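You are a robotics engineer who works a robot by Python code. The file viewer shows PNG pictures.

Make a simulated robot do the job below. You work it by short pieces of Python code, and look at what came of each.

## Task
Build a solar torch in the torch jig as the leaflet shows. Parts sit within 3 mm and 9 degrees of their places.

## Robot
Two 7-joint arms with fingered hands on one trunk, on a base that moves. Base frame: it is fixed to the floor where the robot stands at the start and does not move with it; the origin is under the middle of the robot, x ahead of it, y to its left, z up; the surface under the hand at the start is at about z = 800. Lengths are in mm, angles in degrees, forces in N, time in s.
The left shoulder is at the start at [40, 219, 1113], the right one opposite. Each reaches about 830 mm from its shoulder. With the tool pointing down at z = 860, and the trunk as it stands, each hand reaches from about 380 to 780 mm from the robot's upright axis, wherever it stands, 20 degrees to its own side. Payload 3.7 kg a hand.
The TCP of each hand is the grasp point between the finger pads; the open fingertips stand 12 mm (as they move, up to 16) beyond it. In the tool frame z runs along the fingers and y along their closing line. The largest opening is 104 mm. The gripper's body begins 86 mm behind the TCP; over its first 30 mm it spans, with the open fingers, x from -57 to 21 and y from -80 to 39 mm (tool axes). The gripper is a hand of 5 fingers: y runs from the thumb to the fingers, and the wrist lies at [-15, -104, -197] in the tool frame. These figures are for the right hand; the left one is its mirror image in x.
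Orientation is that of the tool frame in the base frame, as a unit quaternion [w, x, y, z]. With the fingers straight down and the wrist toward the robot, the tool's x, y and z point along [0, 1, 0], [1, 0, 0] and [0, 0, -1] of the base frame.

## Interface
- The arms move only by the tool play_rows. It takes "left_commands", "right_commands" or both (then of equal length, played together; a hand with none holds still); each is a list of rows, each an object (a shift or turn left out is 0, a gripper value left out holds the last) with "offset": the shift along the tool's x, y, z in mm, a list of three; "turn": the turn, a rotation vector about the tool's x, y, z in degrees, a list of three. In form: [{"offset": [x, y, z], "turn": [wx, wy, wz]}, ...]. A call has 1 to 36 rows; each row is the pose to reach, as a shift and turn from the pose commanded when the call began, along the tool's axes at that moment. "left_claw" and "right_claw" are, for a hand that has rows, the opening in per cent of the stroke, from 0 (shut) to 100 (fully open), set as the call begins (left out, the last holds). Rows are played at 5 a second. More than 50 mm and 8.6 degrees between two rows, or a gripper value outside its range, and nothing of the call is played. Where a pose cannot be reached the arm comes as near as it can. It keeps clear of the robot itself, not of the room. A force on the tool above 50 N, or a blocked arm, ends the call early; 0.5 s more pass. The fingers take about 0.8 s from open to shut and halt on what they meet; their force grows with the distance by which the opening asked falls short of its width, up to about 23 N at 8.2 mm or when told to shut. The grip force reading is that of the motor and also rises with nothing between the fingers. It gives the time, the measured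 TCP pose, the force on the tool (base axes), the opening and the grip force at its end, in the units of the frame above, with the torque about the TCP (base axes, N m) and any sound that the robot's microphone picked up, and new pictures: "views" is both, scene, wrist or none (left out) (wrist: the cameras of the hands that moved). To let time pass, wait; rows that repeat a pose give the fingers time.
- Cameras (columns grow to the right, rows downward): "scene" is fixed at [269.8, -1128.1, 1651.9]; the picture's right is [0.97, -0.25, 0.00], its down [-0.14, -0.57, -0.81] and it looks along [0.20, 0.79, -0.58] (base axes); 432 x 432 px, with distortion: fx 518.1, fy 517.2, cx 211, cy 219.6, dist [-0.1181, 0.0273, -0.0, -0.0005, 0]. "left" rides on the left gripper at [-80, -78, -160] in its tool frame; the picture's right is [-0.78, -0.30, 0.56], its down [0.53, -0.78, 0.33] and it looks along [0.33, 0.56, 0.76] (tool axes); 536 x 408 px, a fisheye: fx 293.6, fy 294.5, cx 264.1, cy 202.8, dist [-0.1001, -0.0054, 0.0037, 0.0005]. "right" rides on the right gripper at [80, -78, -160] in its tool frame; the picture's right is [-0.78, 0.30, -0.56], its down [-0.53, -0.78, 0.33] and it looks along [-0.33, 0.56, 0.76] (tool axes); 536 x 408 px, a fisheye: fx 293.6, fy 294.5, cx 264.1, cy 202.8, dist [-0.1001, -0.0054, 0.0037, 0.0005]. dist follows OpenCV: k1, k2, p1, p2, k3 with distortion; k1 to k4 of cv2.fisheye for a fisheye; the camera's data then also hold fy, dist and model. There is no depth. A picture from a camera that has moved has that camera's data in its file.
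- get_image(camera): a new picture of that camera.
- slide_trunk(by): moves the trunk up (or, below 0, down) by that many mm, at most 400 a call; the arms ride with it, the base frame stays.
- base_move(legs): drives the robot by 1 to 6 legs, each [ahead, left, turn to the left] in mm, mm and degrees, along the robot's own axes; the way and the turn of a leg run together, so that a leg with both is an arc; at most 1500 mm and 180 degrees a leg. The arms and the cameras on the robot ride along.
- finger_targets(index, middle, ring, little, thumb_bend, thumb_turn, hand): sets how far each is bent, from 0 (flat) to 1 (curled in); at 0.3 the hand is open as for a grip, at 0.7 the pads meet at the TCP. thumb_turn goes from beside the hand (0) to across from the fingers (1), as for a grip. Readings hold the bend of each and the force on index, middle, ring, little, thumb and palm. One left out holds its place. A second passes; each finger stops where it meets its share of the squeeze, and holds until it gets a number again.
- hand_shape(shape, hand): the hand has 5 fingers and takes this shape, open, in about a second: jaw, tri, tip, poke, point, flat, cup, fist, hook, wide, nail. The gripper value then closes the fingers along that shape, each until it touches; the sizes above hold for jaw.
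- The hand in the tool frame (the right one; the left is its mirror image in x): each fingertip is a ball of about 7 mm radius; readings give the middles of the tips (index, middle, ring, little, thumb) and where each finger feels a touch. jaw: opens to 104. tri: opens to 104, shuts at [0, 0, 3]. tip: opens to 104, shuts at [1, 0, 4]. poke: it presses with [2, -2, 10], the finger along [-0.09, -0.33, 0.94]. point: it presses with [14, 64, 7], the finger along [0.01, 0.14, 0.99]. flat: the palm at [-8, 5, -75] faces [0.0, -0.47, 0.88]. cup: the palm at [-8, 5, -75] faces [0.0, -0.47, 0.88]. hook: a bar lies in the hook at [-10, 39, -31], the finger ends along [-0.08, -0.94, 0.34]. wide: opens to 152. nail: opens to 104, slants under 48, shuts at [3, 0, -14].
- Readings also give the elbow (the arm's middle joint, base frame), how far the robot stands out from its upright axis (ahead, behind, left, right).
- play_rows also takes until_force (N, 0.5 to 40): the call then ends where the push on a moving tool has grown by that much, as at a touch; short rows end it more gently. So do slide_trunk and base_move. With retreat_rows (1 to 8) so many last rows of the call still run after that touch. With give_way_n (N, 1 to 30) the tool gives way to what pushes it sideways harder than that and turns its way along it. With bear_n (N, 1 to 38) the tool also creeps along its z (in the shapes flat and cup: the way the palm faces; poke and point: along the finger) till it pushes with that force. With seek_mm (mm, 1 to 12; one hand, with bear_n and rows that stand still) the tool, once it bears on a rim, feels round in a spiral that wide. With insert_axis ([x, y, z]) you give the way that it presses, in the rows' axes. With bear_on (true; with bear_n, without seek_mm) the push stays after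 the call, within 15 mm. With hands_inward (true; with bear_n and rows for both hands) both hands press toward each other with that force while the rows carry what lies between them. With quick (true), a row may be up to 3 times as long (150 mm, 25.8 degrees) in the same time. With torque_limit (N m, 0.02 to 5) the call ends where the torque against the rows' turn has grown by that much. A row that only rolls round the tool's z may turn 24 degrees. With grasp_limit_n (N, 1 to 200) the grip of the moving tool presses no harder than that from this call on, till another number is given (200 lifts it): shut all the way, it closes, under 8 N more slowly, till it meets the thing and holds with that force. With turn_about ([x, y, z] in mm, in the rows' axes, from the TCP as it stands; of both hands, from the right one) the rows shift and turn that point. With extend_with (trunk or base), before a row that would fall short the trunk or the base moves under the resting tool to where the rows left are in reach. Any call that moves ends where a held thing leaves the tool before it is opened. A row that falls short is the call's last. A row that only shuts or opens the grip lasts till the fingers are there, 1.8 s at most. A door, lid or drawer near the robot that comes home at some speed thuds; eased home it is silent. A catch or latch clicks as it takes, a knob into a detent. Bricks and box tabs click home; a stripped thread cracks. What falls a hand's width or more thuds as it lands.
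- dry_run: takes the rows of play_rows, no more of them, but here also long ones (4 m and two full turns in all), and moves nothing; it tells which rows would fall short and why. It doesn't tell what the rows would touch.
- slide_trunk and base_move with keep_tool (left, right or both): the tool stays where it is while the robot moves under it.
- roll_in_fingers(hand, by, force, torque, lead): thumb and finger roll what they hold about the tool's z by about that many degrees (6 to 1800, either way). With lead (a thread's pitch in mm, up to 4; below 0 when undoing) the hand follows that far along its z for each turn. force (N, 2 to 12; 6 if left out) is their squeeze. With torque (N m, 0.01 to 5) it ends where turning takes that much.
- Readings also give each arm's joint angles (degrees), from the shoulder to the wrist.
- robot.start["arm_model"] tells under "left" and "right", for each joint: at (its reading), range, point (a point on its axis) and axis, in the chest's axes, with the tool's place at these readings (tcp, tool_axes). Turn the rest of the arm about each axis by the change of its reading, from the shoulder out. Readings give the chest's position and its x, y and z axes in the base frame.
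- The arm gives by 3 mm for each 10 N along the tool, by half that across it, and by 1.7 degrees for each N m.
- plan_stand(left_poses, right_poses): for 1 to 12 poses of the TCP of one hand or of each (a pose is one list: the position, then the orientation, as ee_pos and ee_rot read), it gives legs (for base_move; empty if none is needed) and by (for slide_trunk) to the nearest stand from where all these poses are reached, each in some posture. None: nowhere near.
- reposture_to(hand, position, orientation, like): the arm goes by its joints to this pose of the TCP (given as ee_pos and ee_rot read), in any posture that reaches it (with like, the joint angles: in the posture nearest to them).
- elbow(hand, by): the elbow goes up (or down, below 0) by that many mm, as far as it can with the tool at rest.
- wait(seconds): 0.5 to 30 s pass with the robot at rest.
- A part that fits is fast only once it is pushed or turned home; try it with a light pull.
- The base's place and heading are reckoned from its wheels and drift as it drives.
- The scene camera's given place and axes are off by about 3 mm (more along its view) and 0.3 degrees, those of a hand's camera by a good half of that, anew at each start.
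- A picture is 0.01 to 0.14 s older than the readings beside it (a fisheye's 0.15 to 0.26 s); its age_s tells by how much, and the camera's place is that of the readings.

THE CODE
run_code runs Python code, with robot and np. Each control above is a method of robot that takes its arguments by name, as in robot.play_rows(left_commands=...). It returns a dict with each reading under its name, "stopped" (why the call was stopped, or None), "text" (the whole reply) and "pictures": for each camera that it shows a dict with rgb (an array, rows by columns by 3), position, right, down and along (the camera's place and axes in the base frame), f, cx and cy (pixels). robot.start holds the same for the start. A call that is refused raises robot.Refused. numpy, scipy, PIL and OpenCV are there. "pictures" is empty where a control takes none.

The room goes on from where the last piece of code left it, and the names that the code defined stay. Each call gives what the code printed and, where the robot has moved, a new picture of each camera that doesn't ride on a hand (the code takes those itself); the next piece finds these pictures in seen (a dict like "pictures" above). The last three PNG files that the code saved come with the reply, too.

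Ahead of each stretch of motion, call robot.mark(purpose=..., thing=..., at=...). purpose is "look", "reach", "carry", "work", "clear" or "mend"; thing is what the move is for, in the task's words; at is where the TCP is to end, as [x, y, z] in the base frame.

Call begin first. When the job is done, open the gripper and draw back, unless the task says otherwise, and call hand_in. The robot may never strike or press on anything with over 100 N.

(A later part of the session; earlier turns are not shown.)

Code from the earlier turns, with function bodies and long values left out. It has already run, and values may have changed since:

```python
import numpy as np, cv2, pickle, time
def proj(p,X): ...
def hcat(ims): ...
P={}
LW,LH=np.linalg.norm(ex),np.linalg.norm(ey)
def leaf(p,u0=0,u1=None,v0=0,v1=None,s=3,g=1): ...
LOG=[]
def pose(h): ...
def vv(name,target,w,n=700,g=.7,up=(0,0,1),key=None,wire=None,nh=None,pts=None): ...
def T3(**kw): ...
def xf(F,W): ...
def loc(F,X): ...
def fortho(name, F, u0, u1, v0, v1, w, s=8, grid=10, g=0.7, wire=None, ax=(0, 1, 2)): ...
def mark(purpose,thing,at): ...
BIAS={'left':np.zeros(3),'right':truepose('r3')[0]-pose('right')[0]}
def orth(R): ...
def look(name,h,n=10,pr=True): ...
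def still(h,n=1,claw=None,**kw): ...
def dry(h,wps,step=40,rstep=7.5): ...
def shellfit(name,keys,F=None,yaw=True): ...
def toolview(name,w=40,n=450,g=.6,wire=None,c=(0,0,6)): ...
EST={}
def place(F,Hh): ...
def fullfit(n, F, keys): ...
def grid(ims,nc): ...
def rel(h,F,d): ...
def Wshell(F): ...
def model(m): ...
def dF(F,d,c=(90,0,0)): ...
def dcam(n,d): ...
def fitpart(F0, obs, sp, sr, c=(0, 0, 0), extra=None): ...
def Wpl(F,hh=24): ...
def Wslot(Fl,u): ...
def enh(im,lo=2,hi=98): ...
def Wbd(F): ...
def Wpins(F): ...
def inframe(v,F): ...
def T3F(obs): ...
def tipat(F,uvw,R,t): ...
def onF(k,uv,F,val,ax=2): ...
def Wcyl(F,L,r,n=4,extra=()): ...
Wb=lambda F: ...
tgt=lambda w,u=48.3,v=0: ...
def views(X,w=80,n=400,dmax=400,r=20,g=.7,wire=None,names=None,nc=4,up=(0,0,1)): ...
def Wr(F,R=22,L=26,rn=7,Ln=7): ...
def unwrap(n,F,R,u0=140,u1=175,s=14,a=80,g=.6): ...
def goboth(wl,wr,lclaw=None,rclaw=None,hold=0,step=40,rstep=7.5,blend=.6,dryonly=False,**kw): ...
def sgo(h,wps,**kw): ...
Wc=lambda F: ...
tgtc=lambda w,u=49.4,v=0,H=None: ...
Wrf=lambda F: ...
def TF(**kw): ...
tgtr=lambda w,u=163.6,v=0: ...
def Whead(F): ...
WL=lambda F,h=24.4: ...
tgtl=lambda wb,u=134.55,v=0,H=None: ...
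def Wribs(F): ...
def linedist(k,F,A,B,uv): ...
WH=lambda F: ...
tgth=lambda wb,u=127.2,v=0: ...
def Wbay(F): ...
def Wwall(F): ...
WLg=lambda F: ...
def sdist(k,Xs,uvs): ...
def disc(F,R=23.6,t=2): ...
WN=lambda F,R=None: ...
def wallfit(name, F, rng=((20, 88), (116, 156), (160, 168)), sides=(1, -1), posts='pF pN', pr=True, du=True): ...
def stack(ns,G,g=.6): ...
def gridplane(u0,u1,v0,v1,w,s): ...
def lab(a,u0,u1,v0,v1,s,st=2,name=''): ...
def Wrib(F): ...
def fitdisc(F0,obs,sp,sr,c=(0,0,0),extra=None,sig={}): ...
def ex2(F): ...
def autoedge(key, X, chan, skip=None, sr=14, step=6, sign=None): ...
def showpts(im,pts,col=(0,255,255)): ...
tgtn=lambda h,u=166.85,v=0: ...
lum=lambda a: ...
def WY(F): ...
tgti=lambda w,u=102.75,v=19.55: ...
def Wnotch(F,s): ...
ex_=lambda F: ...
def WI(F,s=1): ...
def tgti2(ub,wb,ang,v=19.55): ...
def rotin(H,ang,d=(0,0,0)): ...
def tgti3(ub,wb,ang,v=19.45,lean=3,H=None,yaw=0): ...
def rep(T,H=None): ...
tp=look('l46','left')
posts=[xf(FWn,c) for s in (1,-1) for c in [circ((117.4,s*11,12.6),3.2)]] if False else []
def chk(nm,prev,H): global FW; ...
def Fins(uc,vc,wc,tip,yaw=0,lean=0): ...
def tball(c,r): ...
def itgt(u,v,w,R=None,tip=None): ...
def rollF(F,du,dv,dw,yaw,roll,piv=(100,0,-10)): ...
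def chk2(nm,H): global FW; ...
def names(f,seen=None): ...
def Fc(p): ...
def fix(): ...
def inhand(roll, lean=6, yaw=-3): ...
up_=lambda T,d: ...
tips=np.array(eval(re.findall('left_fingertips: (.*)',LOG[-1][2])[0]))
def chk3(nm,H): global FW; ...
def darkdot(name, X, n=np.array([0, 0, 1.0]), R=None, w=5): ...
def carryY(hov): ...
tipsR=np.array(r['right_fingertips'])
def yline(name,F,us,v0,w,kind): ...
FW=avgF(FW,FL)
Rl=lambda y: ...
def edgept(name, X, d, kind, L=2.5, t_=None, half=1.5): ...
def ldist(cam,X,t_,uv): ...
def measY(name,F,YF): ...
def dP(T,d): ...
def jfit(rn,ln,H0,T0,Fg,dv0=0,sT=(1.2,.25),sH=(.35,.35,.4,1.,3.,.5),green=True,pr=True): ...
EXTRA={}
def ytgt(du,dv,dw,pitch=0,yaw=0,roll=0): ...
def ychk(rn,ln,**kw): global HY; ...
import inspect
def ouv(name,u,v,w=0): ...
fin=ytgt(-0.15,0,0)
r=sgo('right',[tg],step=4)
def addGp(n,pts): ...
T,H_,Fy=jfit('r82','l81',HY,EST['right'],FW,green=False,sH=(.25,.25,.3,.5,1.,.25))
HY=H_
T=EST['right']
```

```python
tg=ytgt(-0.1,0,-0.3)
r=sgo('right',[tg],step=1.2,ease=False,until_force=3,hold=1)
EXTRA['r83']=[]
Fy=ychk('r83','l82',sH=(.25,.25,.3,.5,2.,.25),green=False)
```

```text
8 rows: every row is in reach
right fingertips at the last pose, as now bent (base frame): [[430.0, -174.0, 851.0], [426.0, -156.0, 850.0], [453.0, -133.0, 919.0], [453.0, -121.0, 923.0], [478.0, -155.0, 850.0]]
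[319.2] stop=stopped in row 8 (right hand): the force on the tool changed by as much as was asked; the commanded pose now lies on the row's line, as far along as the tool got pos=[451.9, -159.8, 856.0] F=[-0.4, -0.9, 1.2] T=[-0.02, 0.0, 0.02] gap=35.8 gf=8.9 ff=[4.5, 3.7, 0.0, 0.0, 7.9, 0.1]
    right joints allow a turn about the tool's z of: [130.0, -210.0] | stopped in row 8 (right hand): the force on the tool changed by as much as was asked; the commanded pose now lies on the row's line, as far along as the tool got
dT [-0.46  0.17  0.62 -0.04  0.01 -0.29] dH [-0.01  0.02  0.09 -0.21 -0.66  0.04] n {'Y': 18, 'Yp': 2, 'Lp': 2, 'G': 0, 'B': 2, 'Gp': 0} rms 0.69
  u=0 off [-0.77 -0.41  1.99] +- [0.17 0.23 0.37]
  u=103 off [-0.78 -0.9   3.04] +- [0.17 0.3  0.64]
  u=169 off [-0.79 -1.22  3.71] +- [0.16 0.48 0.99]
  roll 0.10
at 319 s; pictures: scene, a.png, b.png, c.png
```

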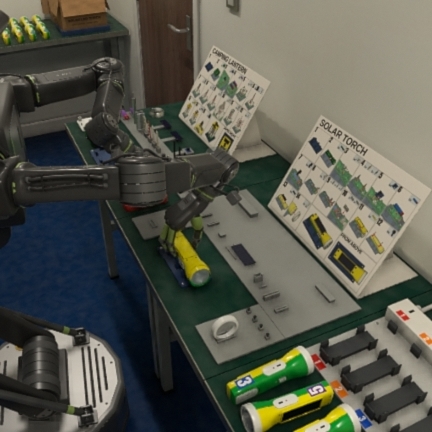

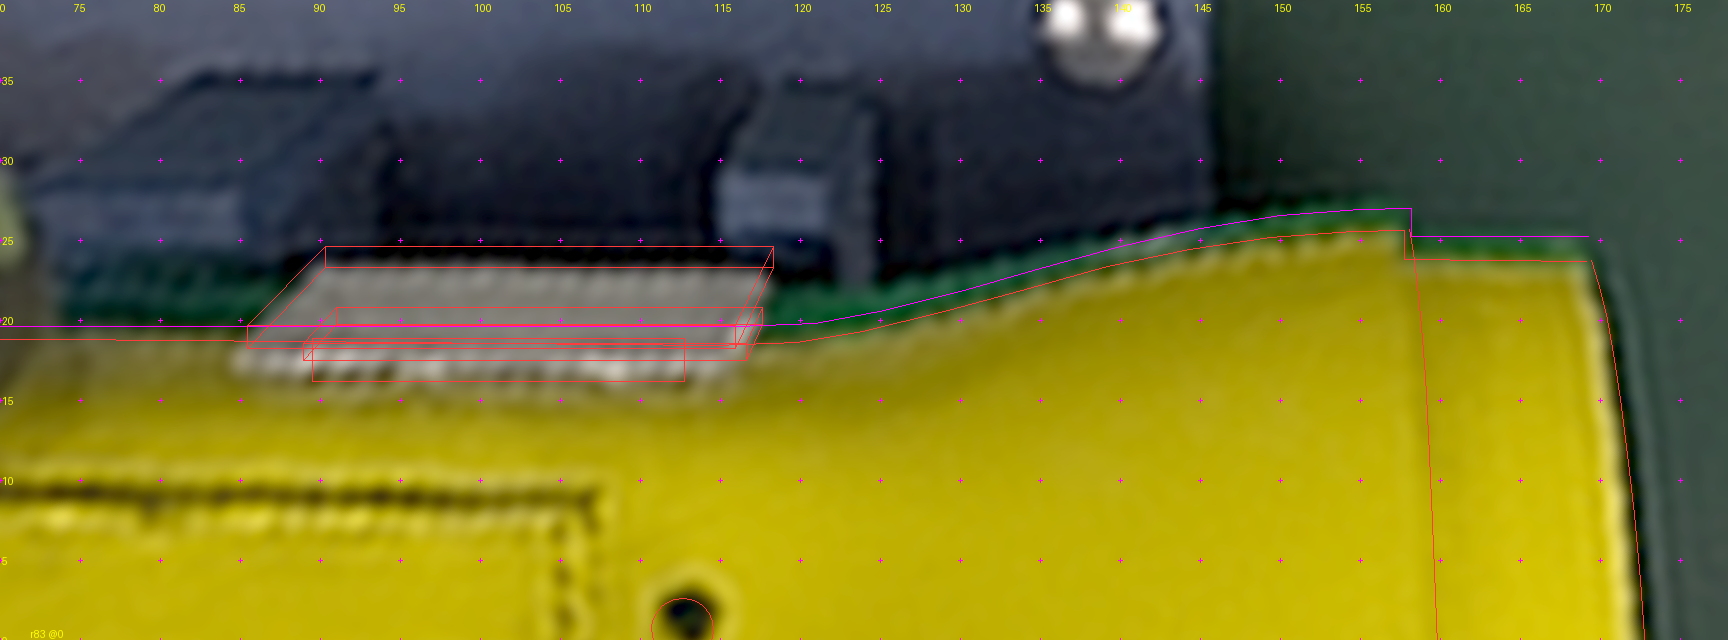

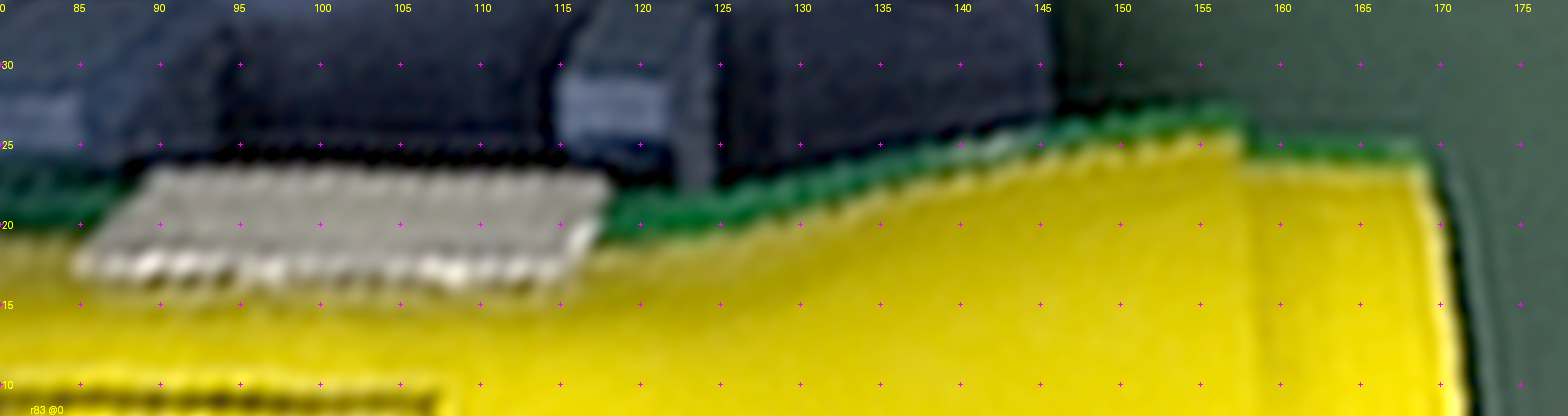

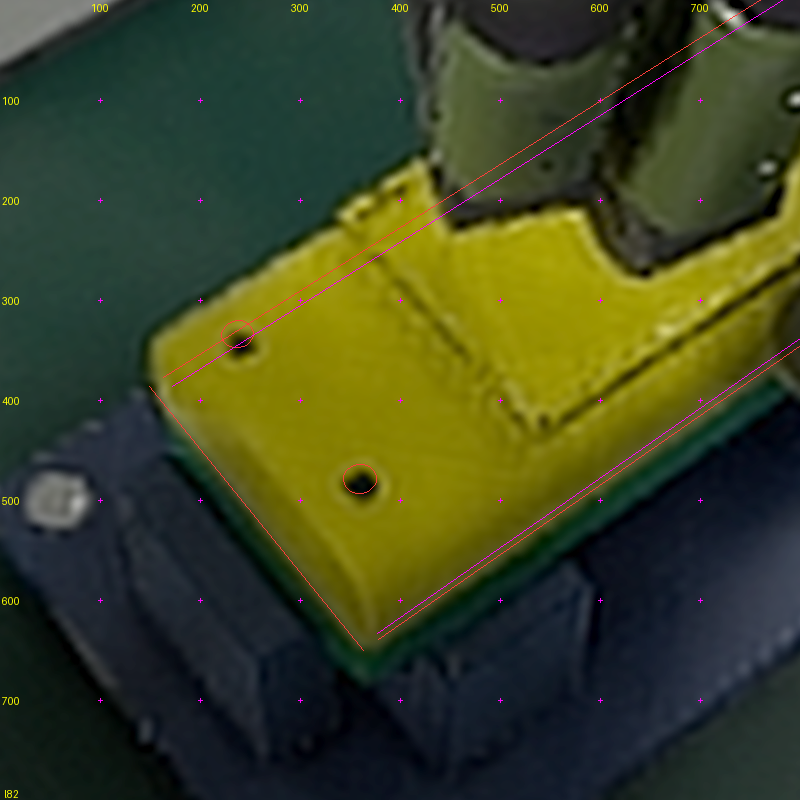

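```python
mark('work','yellow shell',fin[0])
r=still('right',6,bear_n=6); print(r['text'][:200]); print([l for l in r['text'].split('\n') if 'sound' in l or 'click' in l])
EXTRA['r84']=[]
Fy=ychk('r84','l83',sH=(.25,.25,.8,.5,2.,.25),green=False)
```

```text
[320.6] stop=None pos=[452.3, -160.2, 855.5] F=[-0.4, -0.4, 5.3] T=[-0.04, 0.01, -0.02] gap=35.9 gf=9.2 ff=[5.2, 4.6, 0.0, 0.1, 8.8, 0.0]
    right joints allow a turn about the tool's z of: [130.0, -210.0] | heard: snap
   tips [9.2, 24.5, 3.4] [-0.5, -25.8, 3.2] touch [[8.9, 20.8, 4.5], [-7.5, 20.7, 5.4], None, None, [-0.5, -21.7, 3.6]] meanF [-0.16, -0.68, 4.71]
time_s: 320.6
left_ee_pos: [405.2, 30.6, 904.2]
left_ee_rot: [0.0, 0.689, 0.725, 0.0]
left_force: [1.1, 0.4, -0.7]
left_mean force: [-0.04, -0.06, 0.17]
left_wrist_torque: [0.02, 0.01, -0.01]
left_fin
[]
dT [-0.17  0.23  0.11 -0.21  0.03 -0.18] dH [ 0.19 -0.05  0.56 -0.16  0.14 -0.04] n {'Y': 18, 'Yp': 2, 'Lp': 2, 'G': 0, 'B': 2, 'Gp': 0} rms 0.66
  u=0 off [-0.36 -0.18  2.16] +- [0.18 0.22 0.37]
  u=103 off [-0.37 -0.8   3.23] +- [0.18 0.32 0.73]
  u=169 off [-0.38 -1.2   3.92] +- [0.18 0.51 1.14]
  roll 0.07
at 321 s; pictures: scene, a.png, b.png, c.png
```

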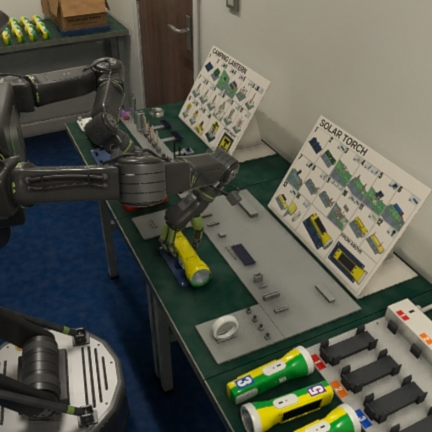

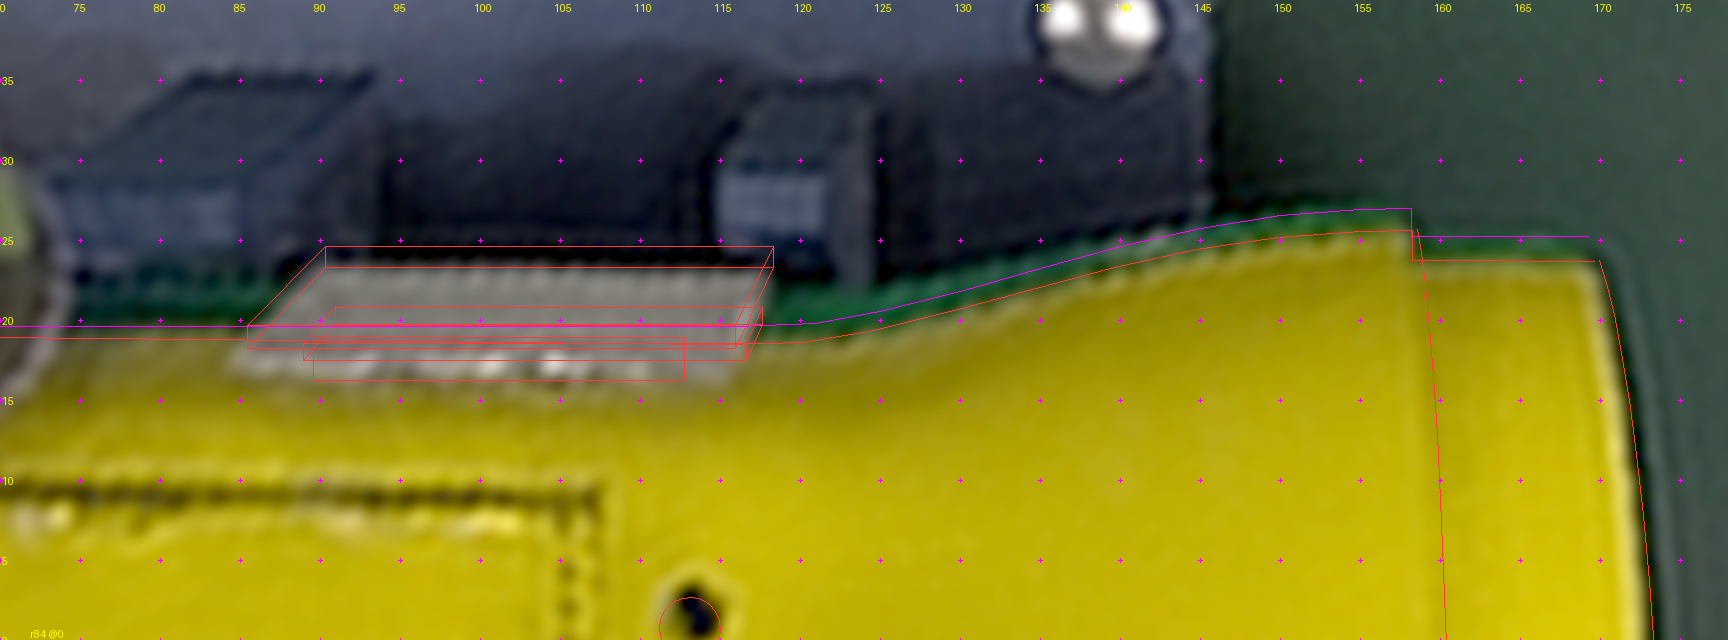

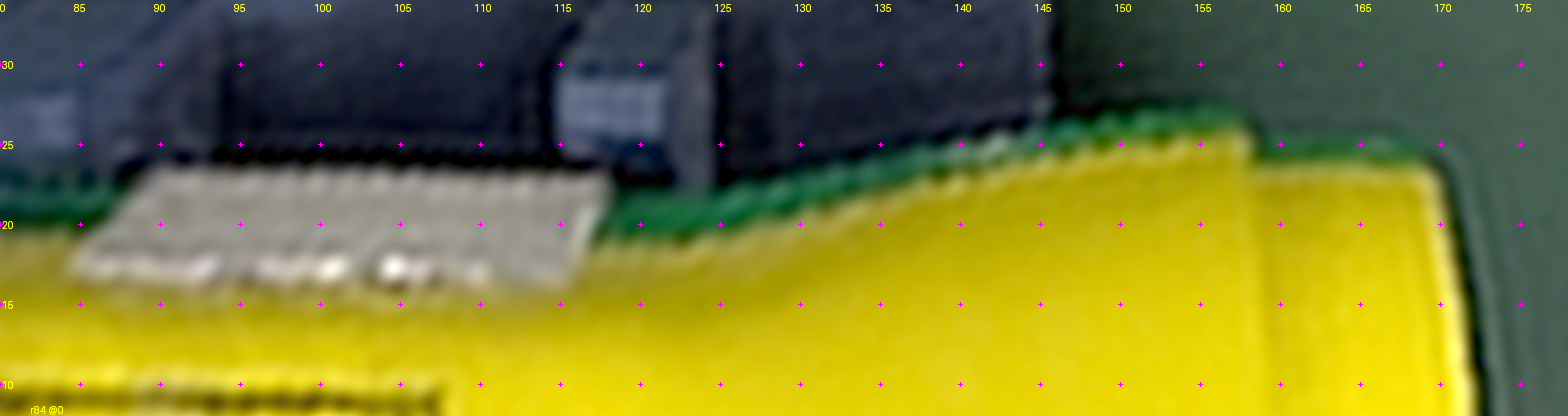

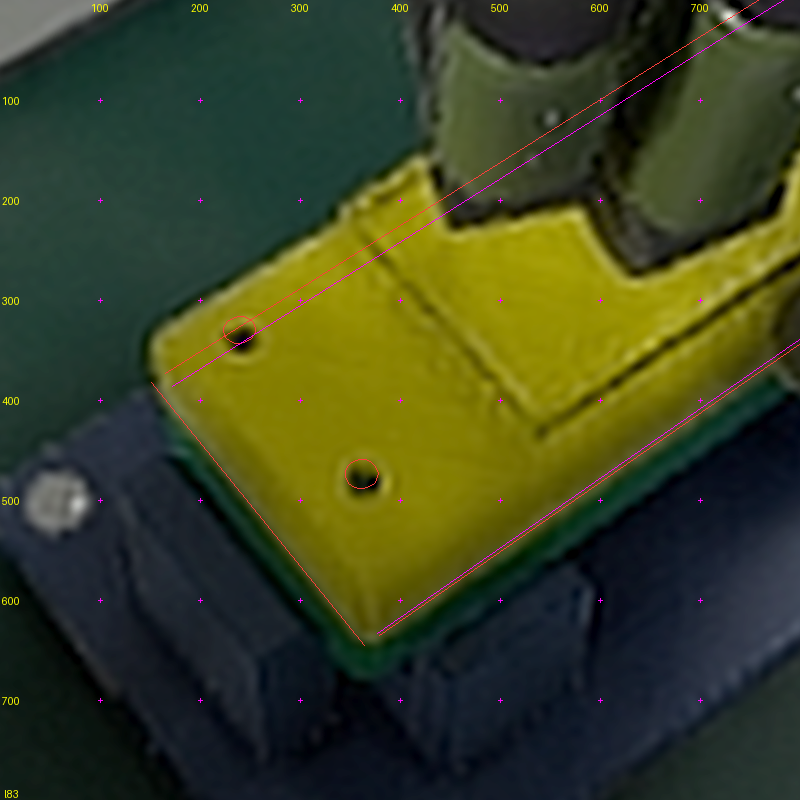

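```python
for n in ['r1','r77','l1']:
    if n in P: print(n,P[n]['position'])
print([k for k in P if k[0] in 'rl' and k[1:].isdigit() and int(k[1:])<8])
leaf(P['r1'],0,LW,130,LH,3.2).save('a.png')
leaf(P['r77'],0,LW,130,LH,3.2).save('b.png')
hcat([vv(n,np.array((562,-398,822.)),130,600,0.7) for n in ('r64','r65','r66')]).save('c.png')
```

```text
r1 [ 722.21 -150.31 1097.37]
r77 [ 619.87 -121.14 1035.37]
l1 [ 632.91 -105.81  942.77]
['r1', 'r2', 'l1', 'l2', 'l3', 'l4', 'l5', 'l6', 'l7', 'r3', 'r4', 'r5', 'r6', 'r7']
at 321 s; pictures: a.png, b.png, c.png
```

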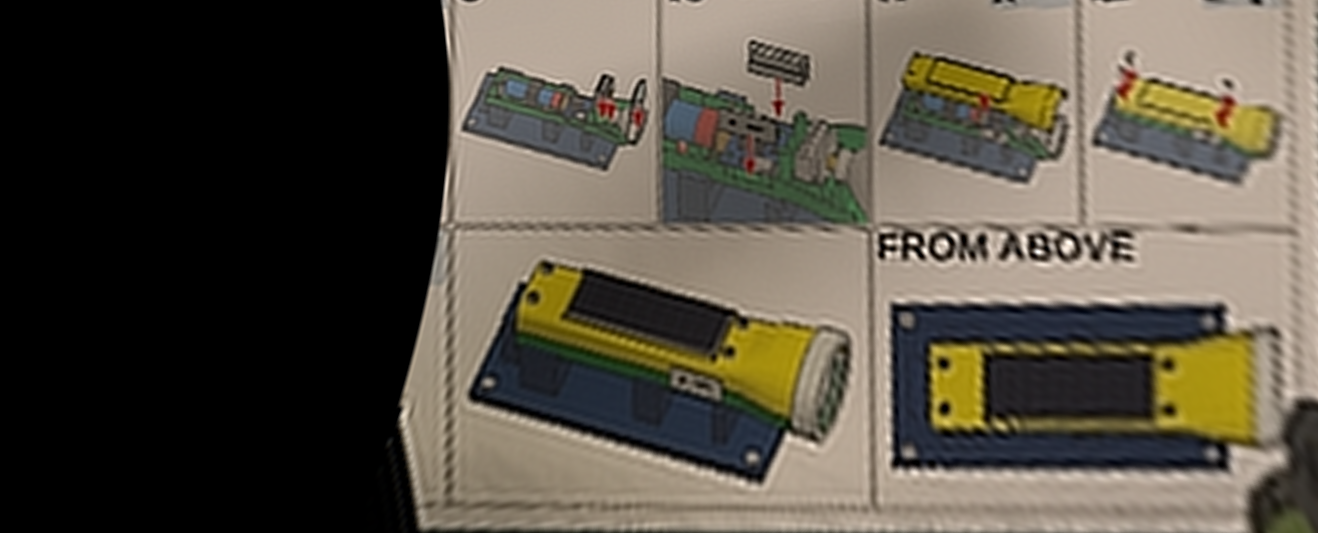

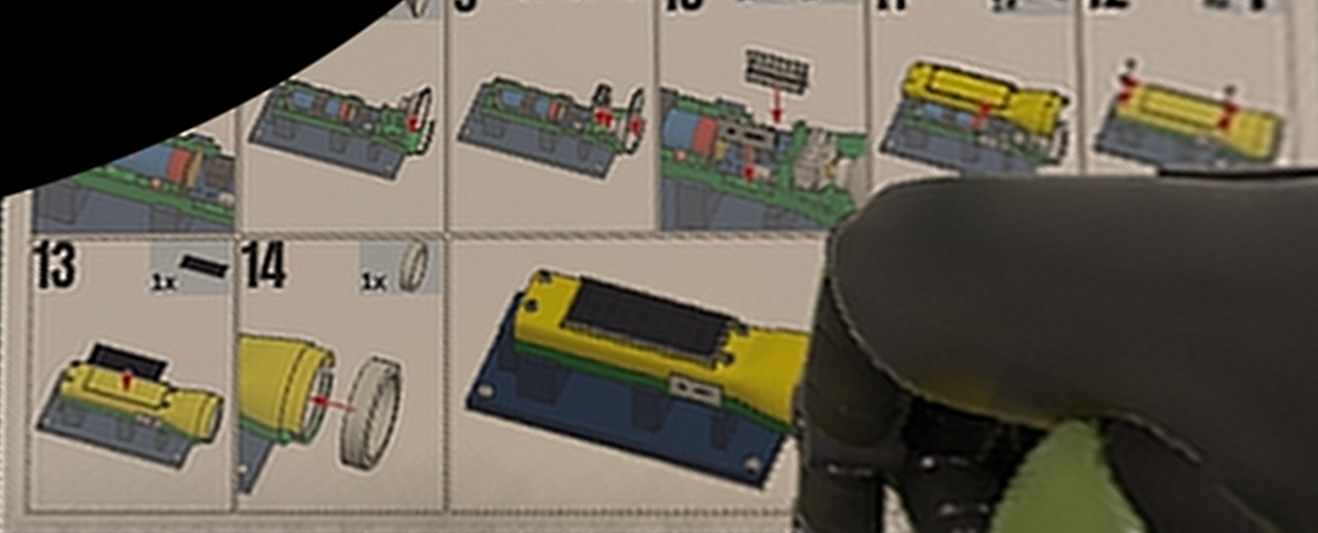

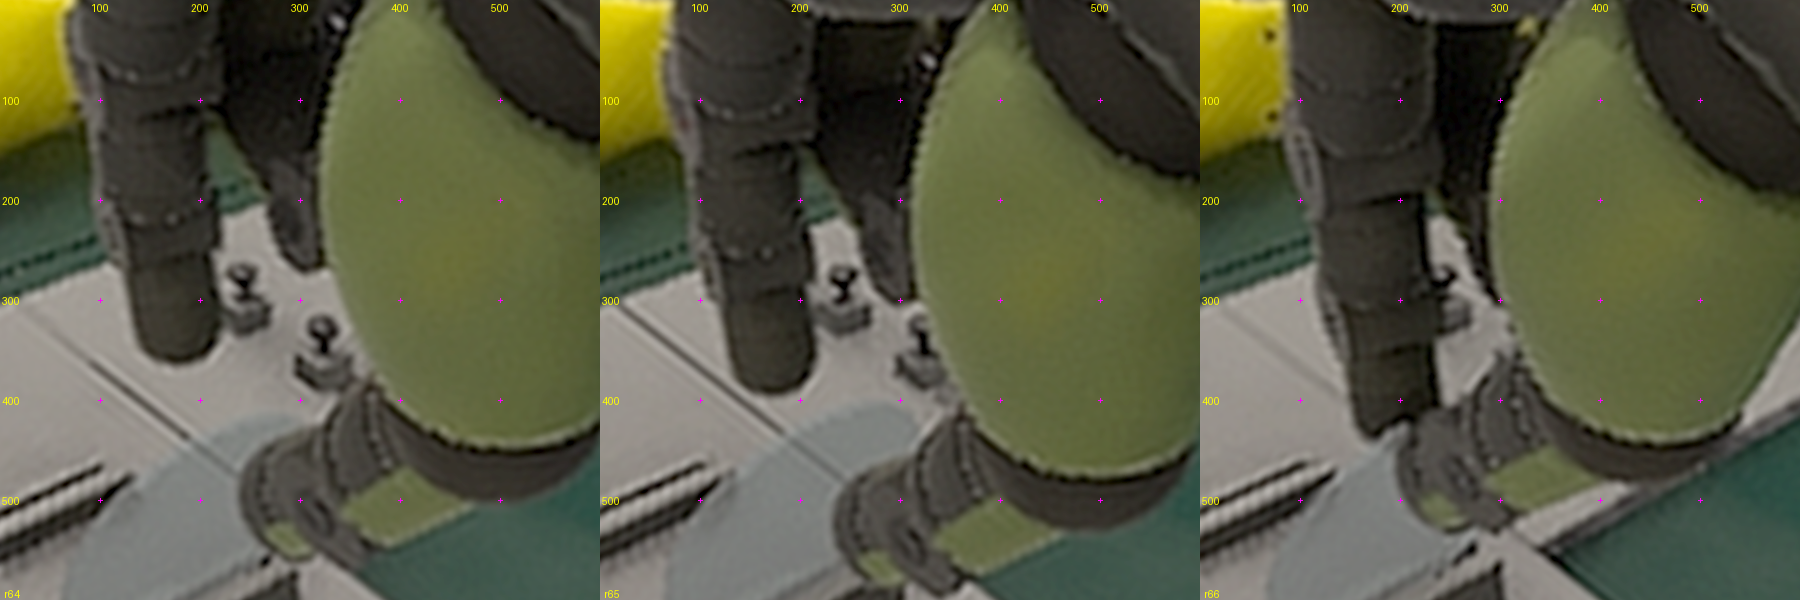

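```python
Xs0=np.array((562,-398,820.))
cand=[]
for n,p in P.items():
    try:
        d=Xs0-p['position']; dist=np.linalg.norm(d); ang=np.degrees(np.arccos(d@np.array(p['along'])/dist))
        uv=proj(p,Xs0)
        if dist<330 and 10<uv[0]<526 and 10<uv[1]<398: cand.append((round(dist),n,round(ang),np.round(d/dist,2)))
    except Exception as e: pass
cand.sort(key=lambda x:x[0]); 
for c_ in cand: print(c_)
ims=[vv(c_[1],Xs0,130,360,0.7) for c_ in cand[:20]]
grid(ims,5).save('a.png')
hcat([leaf(P['r1'],335,410,115,205,8),leaf(P['r77'],335,410,115,205,8),leaf(P['r2'],335,410,115,205,8)]).save('b.png')
leaf(P['r1'],140,410,200,295,6).save('c.png')
```

```text
(234, 'r60', 34, array([ 0.15, -0.67, -0.73]))
(234, 'r61', 34, array([ 0.15, -0.67, -0.73]))
(239, 'r59', 33, array([ 0.15, -0.65, -0.74]))
(245, 'r48', 20, array([-0.52, -0.54, -0.66]))
(247, 'r47', 20, array([-0.52, -0.54, -0.67]))
(252, 'r62', 33, array([ 0.14, -0.63, -0.76]))
(252, 'r63', 33, array([ 0.14, -0.63, -0.76]))
(254, 'r46', 19, array([-0.5 , -0.52, -0.69]))
(261, 'r37', 36, array([ 0.16, -0.74, -0.65]))
(261, 'l61', 53, array([ 0.5 , -0.42, -0.76]))
(261, 'l62', 52, array([ 0.5 , -0.41, -0.76]))
(262, 'l60', 52, array([ 0.5 , -0.42, -0.76]))
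(265, 'l43', 51, array([ 0.6 , -0.38, -0.7 ]))
(266, 'l59', 52, array([ 0.51, -0.42, -0.75]))
(272, 'r39', 39, array([ 0.2 , -0.77, -0.61]))
(272, 'r40', 39, array([ 0.2 , -0.77, -0.61]))
(272, 'r41', 39, array([ 0.2 , -0.77, -0.61]))
(273, 'r36', 35, array([ 0.16, -0.71, -0.68]))
(276, 'l66', 50, array([ 0.49, -0.46, -0.74]))
(277, 'l65', 50, array([ 0.48, -0.46, -0.75]))
(278, 'l42', 49, array([ 0.59, -0.39, -0.71]))
(278, 'l64', 50, array([ 0.48, -0.46, -0.75]))
(281, 'r2', 33, array([-0.05, -0.57, -0.82]))
(282, 'r2b', 33, array([-0.05, -0.57, -0.82]))
(288, 'r38', 37, array([ 0.16, -0.77, -0.62]))
(288, 'l44', 48, array([ 0.58, -0.45, -0.68]))
(289, 'l55', 43, array([ 0.25, -0.53, -0.81]))
(290, 'r34', 33, array([ 0.15, -0.64, -0.75]))
(290, 'r35', 33, array([ 0.15, -0.64, -0.75]))
(291, 'l53', 43, array([ 0.25, -0.53, -0.81]))
(291, 'l57', 48, array([ 0.47, -0.5 , -0.73]))
(292, 'l54', 44, array([ 0.25, -0.54, -0.8 ]))
(292, 'l58', 47, array([ 0.47, -0.5 , -0.73]))
(293, 'r42', 37, array([ 0.18, -0.72, -0.67]))
(297, 'l56', 47, array([ 0.47, -0.49, -0.73]))
(301, 'r66', 11, array([-0.42, -0.75, -0.52]))
(302, 'r65', 11, array([-0.42, -0.75, -0.52]))
(303, 'l6', 58, array([ 0.58, -0.56, -0.59]))
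(304, 'l5', 57, array([ 0.58, -0.55, -0.6 ]))
(304, 'l46', 45, array([ 0.53, -0.5 , -0.69]))
(304, 'l47', 45, array([ 0.53, -0.5 , -0.68]))
(304, 'l67', 50, array([ 0.46, -0.46, -0.76]))
(305, 'l48', 45, array([ 0.53, -0.5 , -0.69]))
(305, 'l49', 45, array([ 0.53, -0.5 , -0.68]))
(305, 'l63', 45, array([ 0.45, -0.54, -0.71]))
(306, 'r14', 19, array([ 0.36, -0.54, -0.76]))
(306, 'r15', 19, array([ 0.36, -0.54, -0.76]))
(306, 'r16', 19, array([ 0.36, -0.54, -0.76]))
(306, 'r17', 19, array([ 0.36, -0.54, -0.76]))
(306, 'r18', 19, array([ 0.36, -0.54, -0.76]))
(308, 'r64', 11, array([-0.4 , -0.74, -0.54]))
(308, 'l50', 41, array([ 0.51, -0.44, -0.73]))
(309, 'l51', 42, array([ 0.46, -0.47, -0.75]))
(309, 'l52', 43, array([ 0.46, -0.49, -0.75]))
(310, 'l36', 58, array([ 0.57, -0.53, -0.63]))
(313, 'r67', 11, array([-0.4 , -0.73, -0.55]))
(315, 'r72', 21, array([ 0.05, -0.77, -0.64]))
(316, 'l4', 56, array([ 0.56, -0.51, -0.65]))
(316, 'r71', 21, array([ 0.05, -0.77, -0.64]))
(316, 'r73', 21, array([ 0.05, -0.77, -0.64]))
(316, 'r74', 21, array([ 0.05, -0.77, -0.64]))
(317, 'l70', 44, array([ 0.63, -0.41, -0.66]))
(317, 'l75', 44, array([ 0.63, -0.43, -0.65]))
(317, 'l76', 44, array([ 0.63, -0.43, -0.64]))
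(318, 'l73', 43, array([ 0.63, -0.43, -0.65]))
(318, 'l74', 44, array([ 0.63, -0.43, -0.65]))
(319, 'r70', 21, array([ 0.06, -0.76, -0.64]))
(320, 'r69', 21, array([ 0.06, -0.76, -0.65]))
(320, 'l71', 43, array([ 0.63, -0.43, -0.65]))
(320, 'l72', 43, array([ 0.63, -0.42, -0.65]))
(321, 'r54', 28, array([-0.41, -0.74, -0.53]))
(322, 'r58', 21, array([ 0.35, -0.61, -0.72]))
(323, 'r68', 20, array([ 0.06, -0.74, -0.68]))
(325, 'l35', 56, array([ 0.55, -0.51, -0.67]))
(327, 'r75', 21, array([ 0.33, -0.62, -0.71]))
(328, 'l45', 41, array([ 0.51, -0.55, -0.66]))
at 321 s; pictures: a.png, b.png, c.png
```

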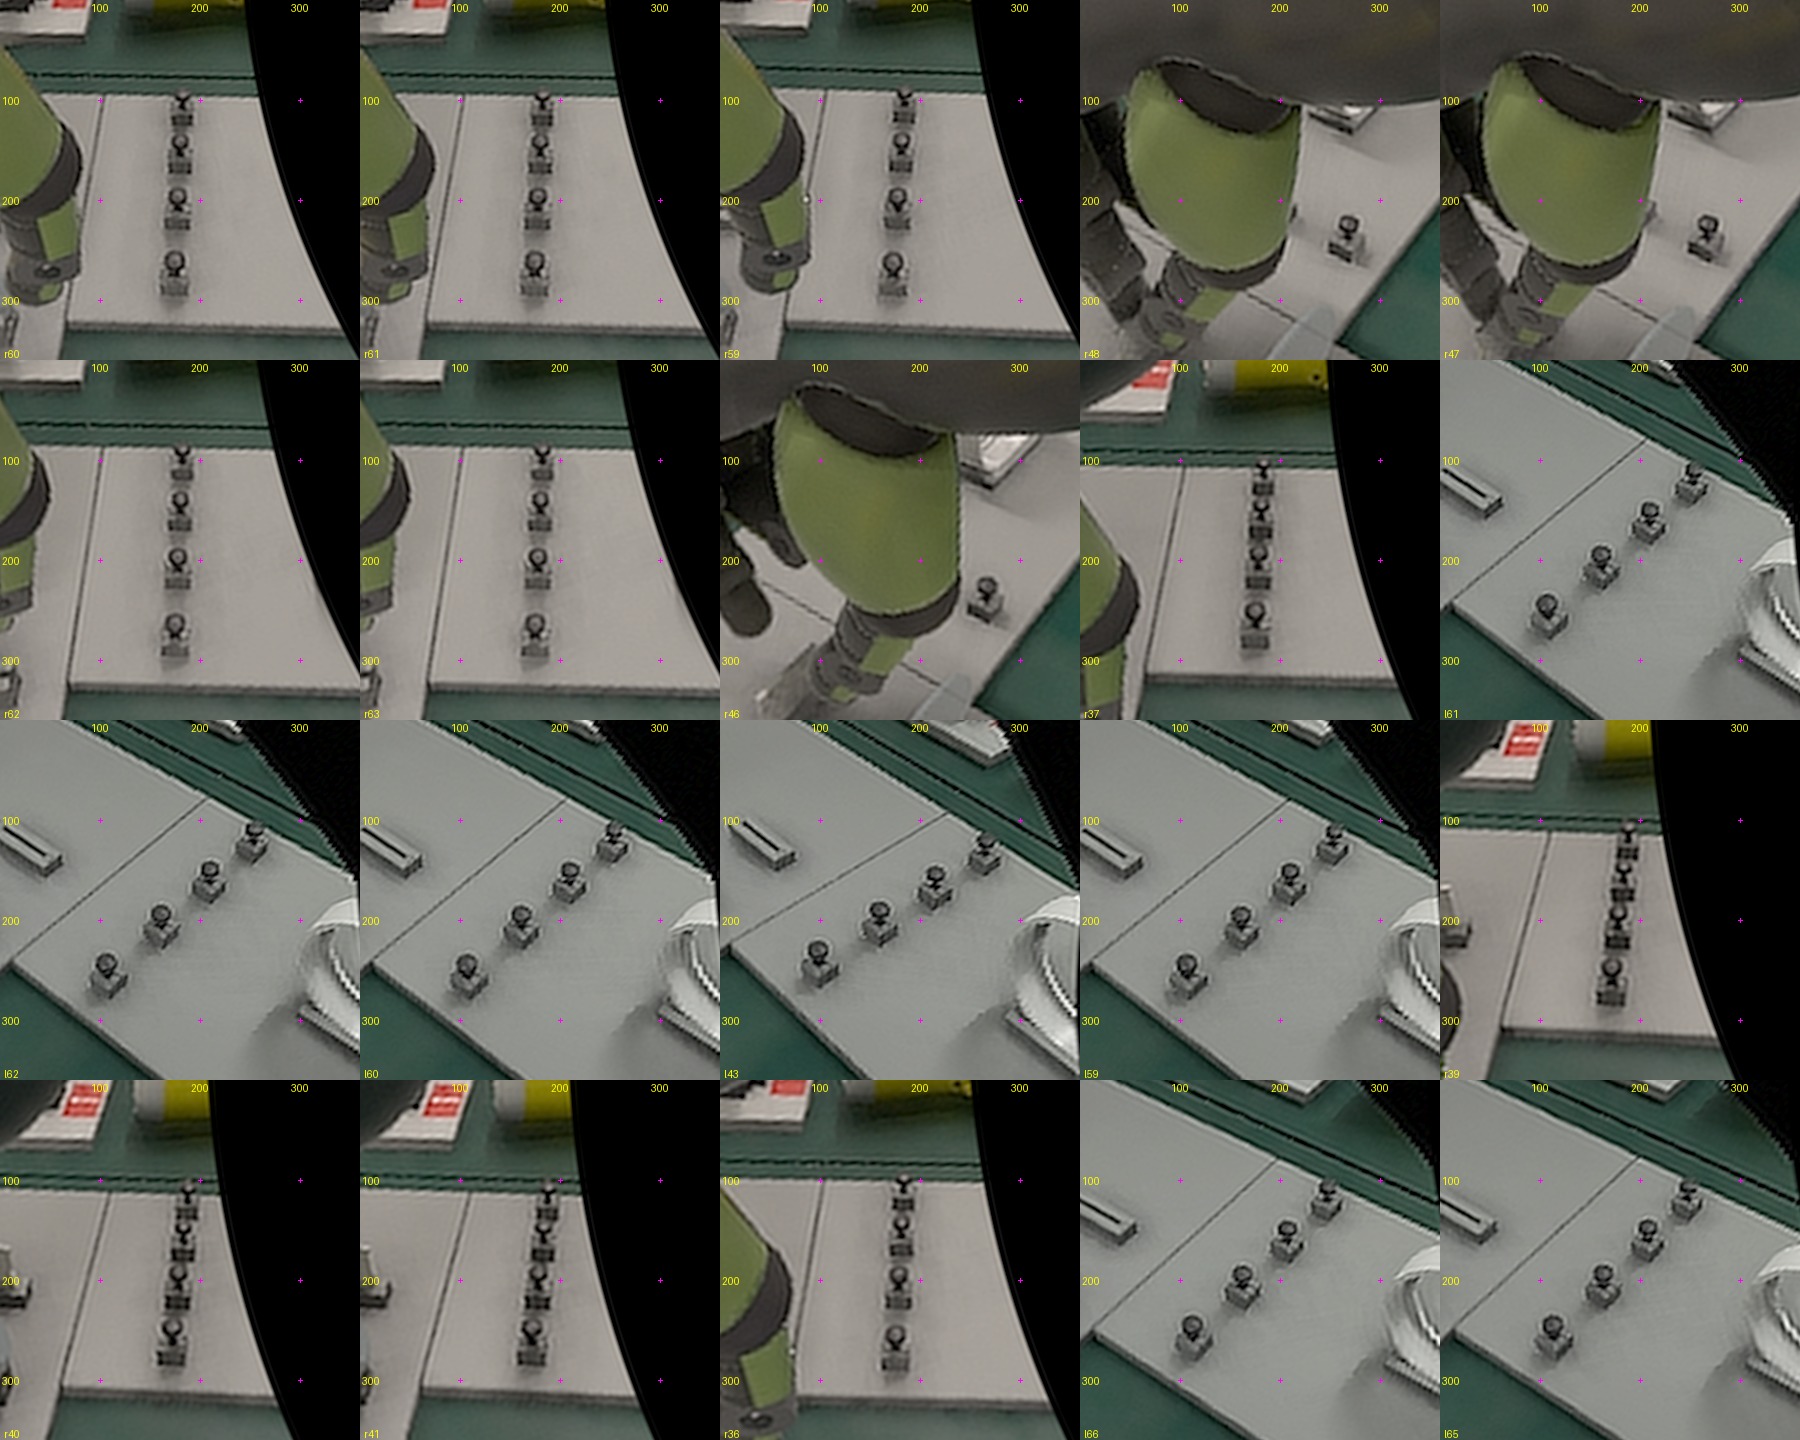

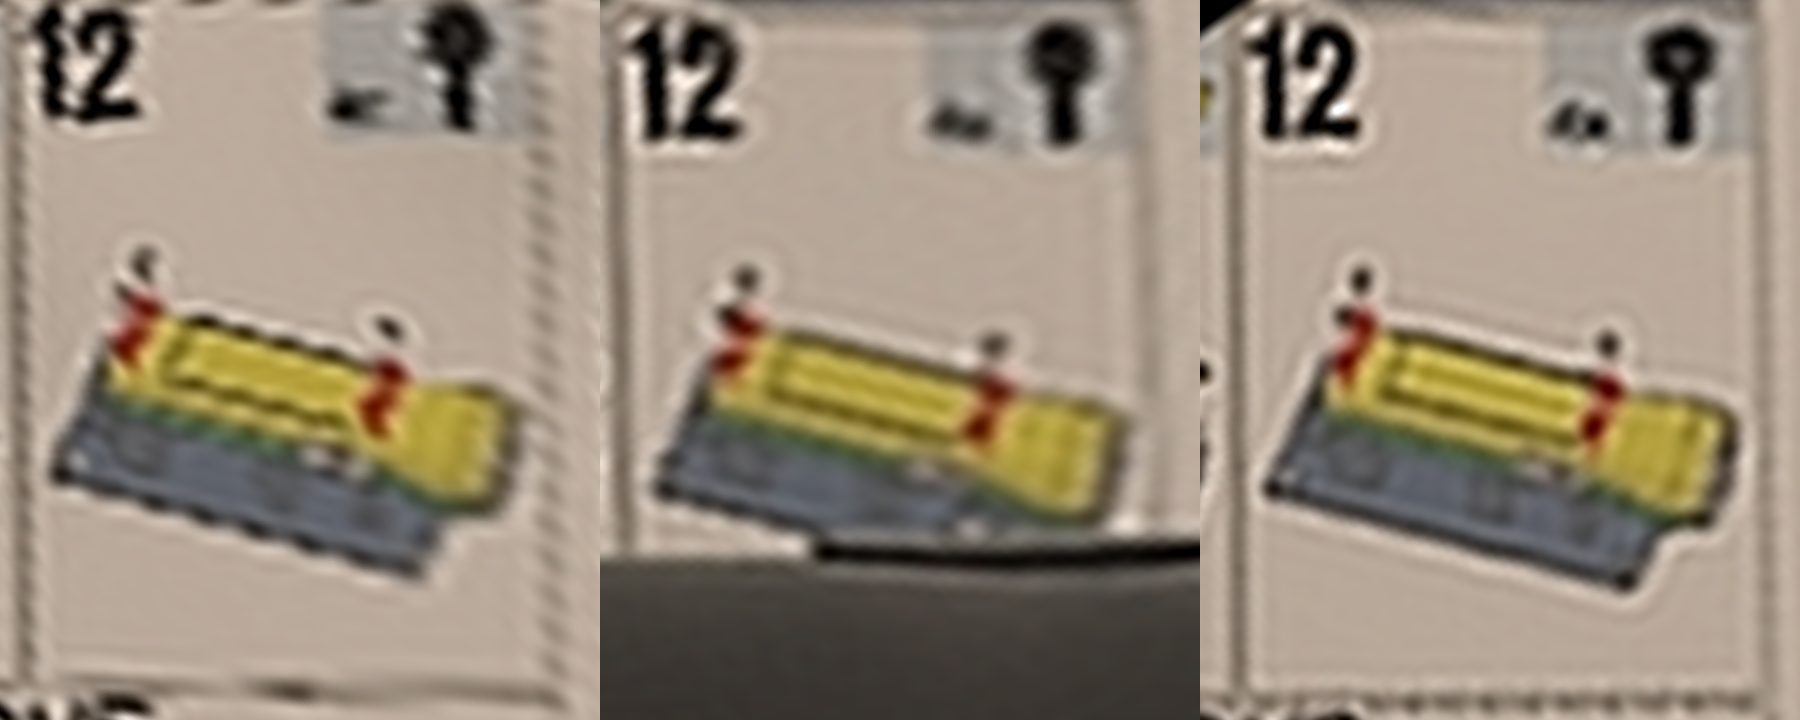

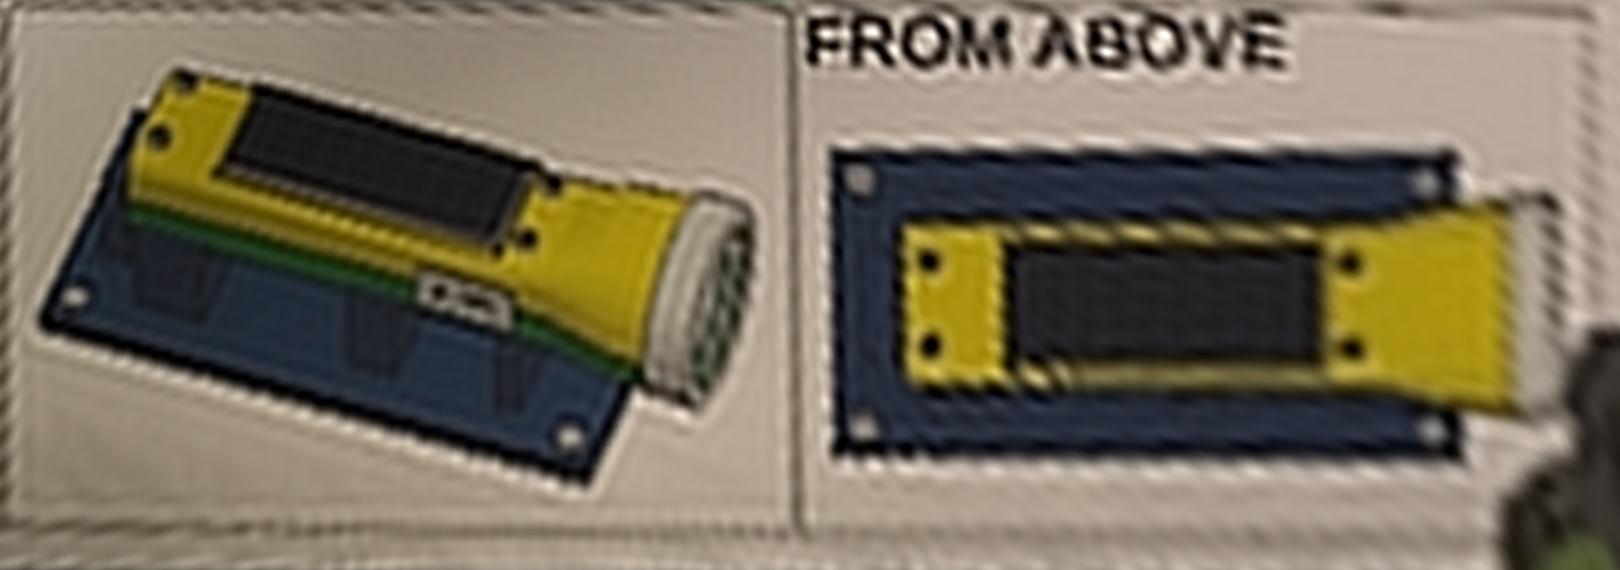

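```python
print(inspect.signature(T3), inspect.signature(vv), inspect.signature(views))
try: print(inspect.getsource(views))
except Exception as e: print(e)
SC0=[np.array(x,float) for x in [(555,-357,820),(560,-385,820),(565,-413,820),(570,-440,820)]]
ims=[]
for n in ['r60','l61','r48','l43','r37','r2']:
    ims.append(vv(n,SC0[0],36,500,0.7))
grid(ims,3).save('a.png')
ims=[vv(n,SC0[3],36,500,0.7) for n in ['r60','l61','r64','r65','l66','r2']]
grid(ims,3).save('b.png')
```

```text
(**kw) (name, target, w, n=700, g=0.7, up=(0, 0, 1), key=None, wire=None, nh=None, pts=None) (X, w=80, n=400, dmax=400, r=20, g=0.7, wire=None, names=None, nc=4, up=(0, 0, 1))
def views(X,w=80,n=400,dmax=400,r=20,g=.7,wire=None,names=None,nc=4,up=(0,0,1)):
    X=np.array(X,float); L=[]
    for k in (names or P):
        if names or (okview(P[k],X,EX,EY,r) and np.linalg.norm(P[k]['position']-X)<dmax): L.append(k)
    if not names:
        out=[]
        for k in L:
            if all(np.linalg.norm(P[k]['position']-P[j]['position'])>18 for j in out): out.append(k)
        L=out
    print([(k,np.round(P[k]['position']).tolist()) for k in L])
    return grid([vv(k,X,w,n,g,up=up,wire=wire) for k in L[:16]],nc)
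at 321 s; pictures: a.png, b.png
```

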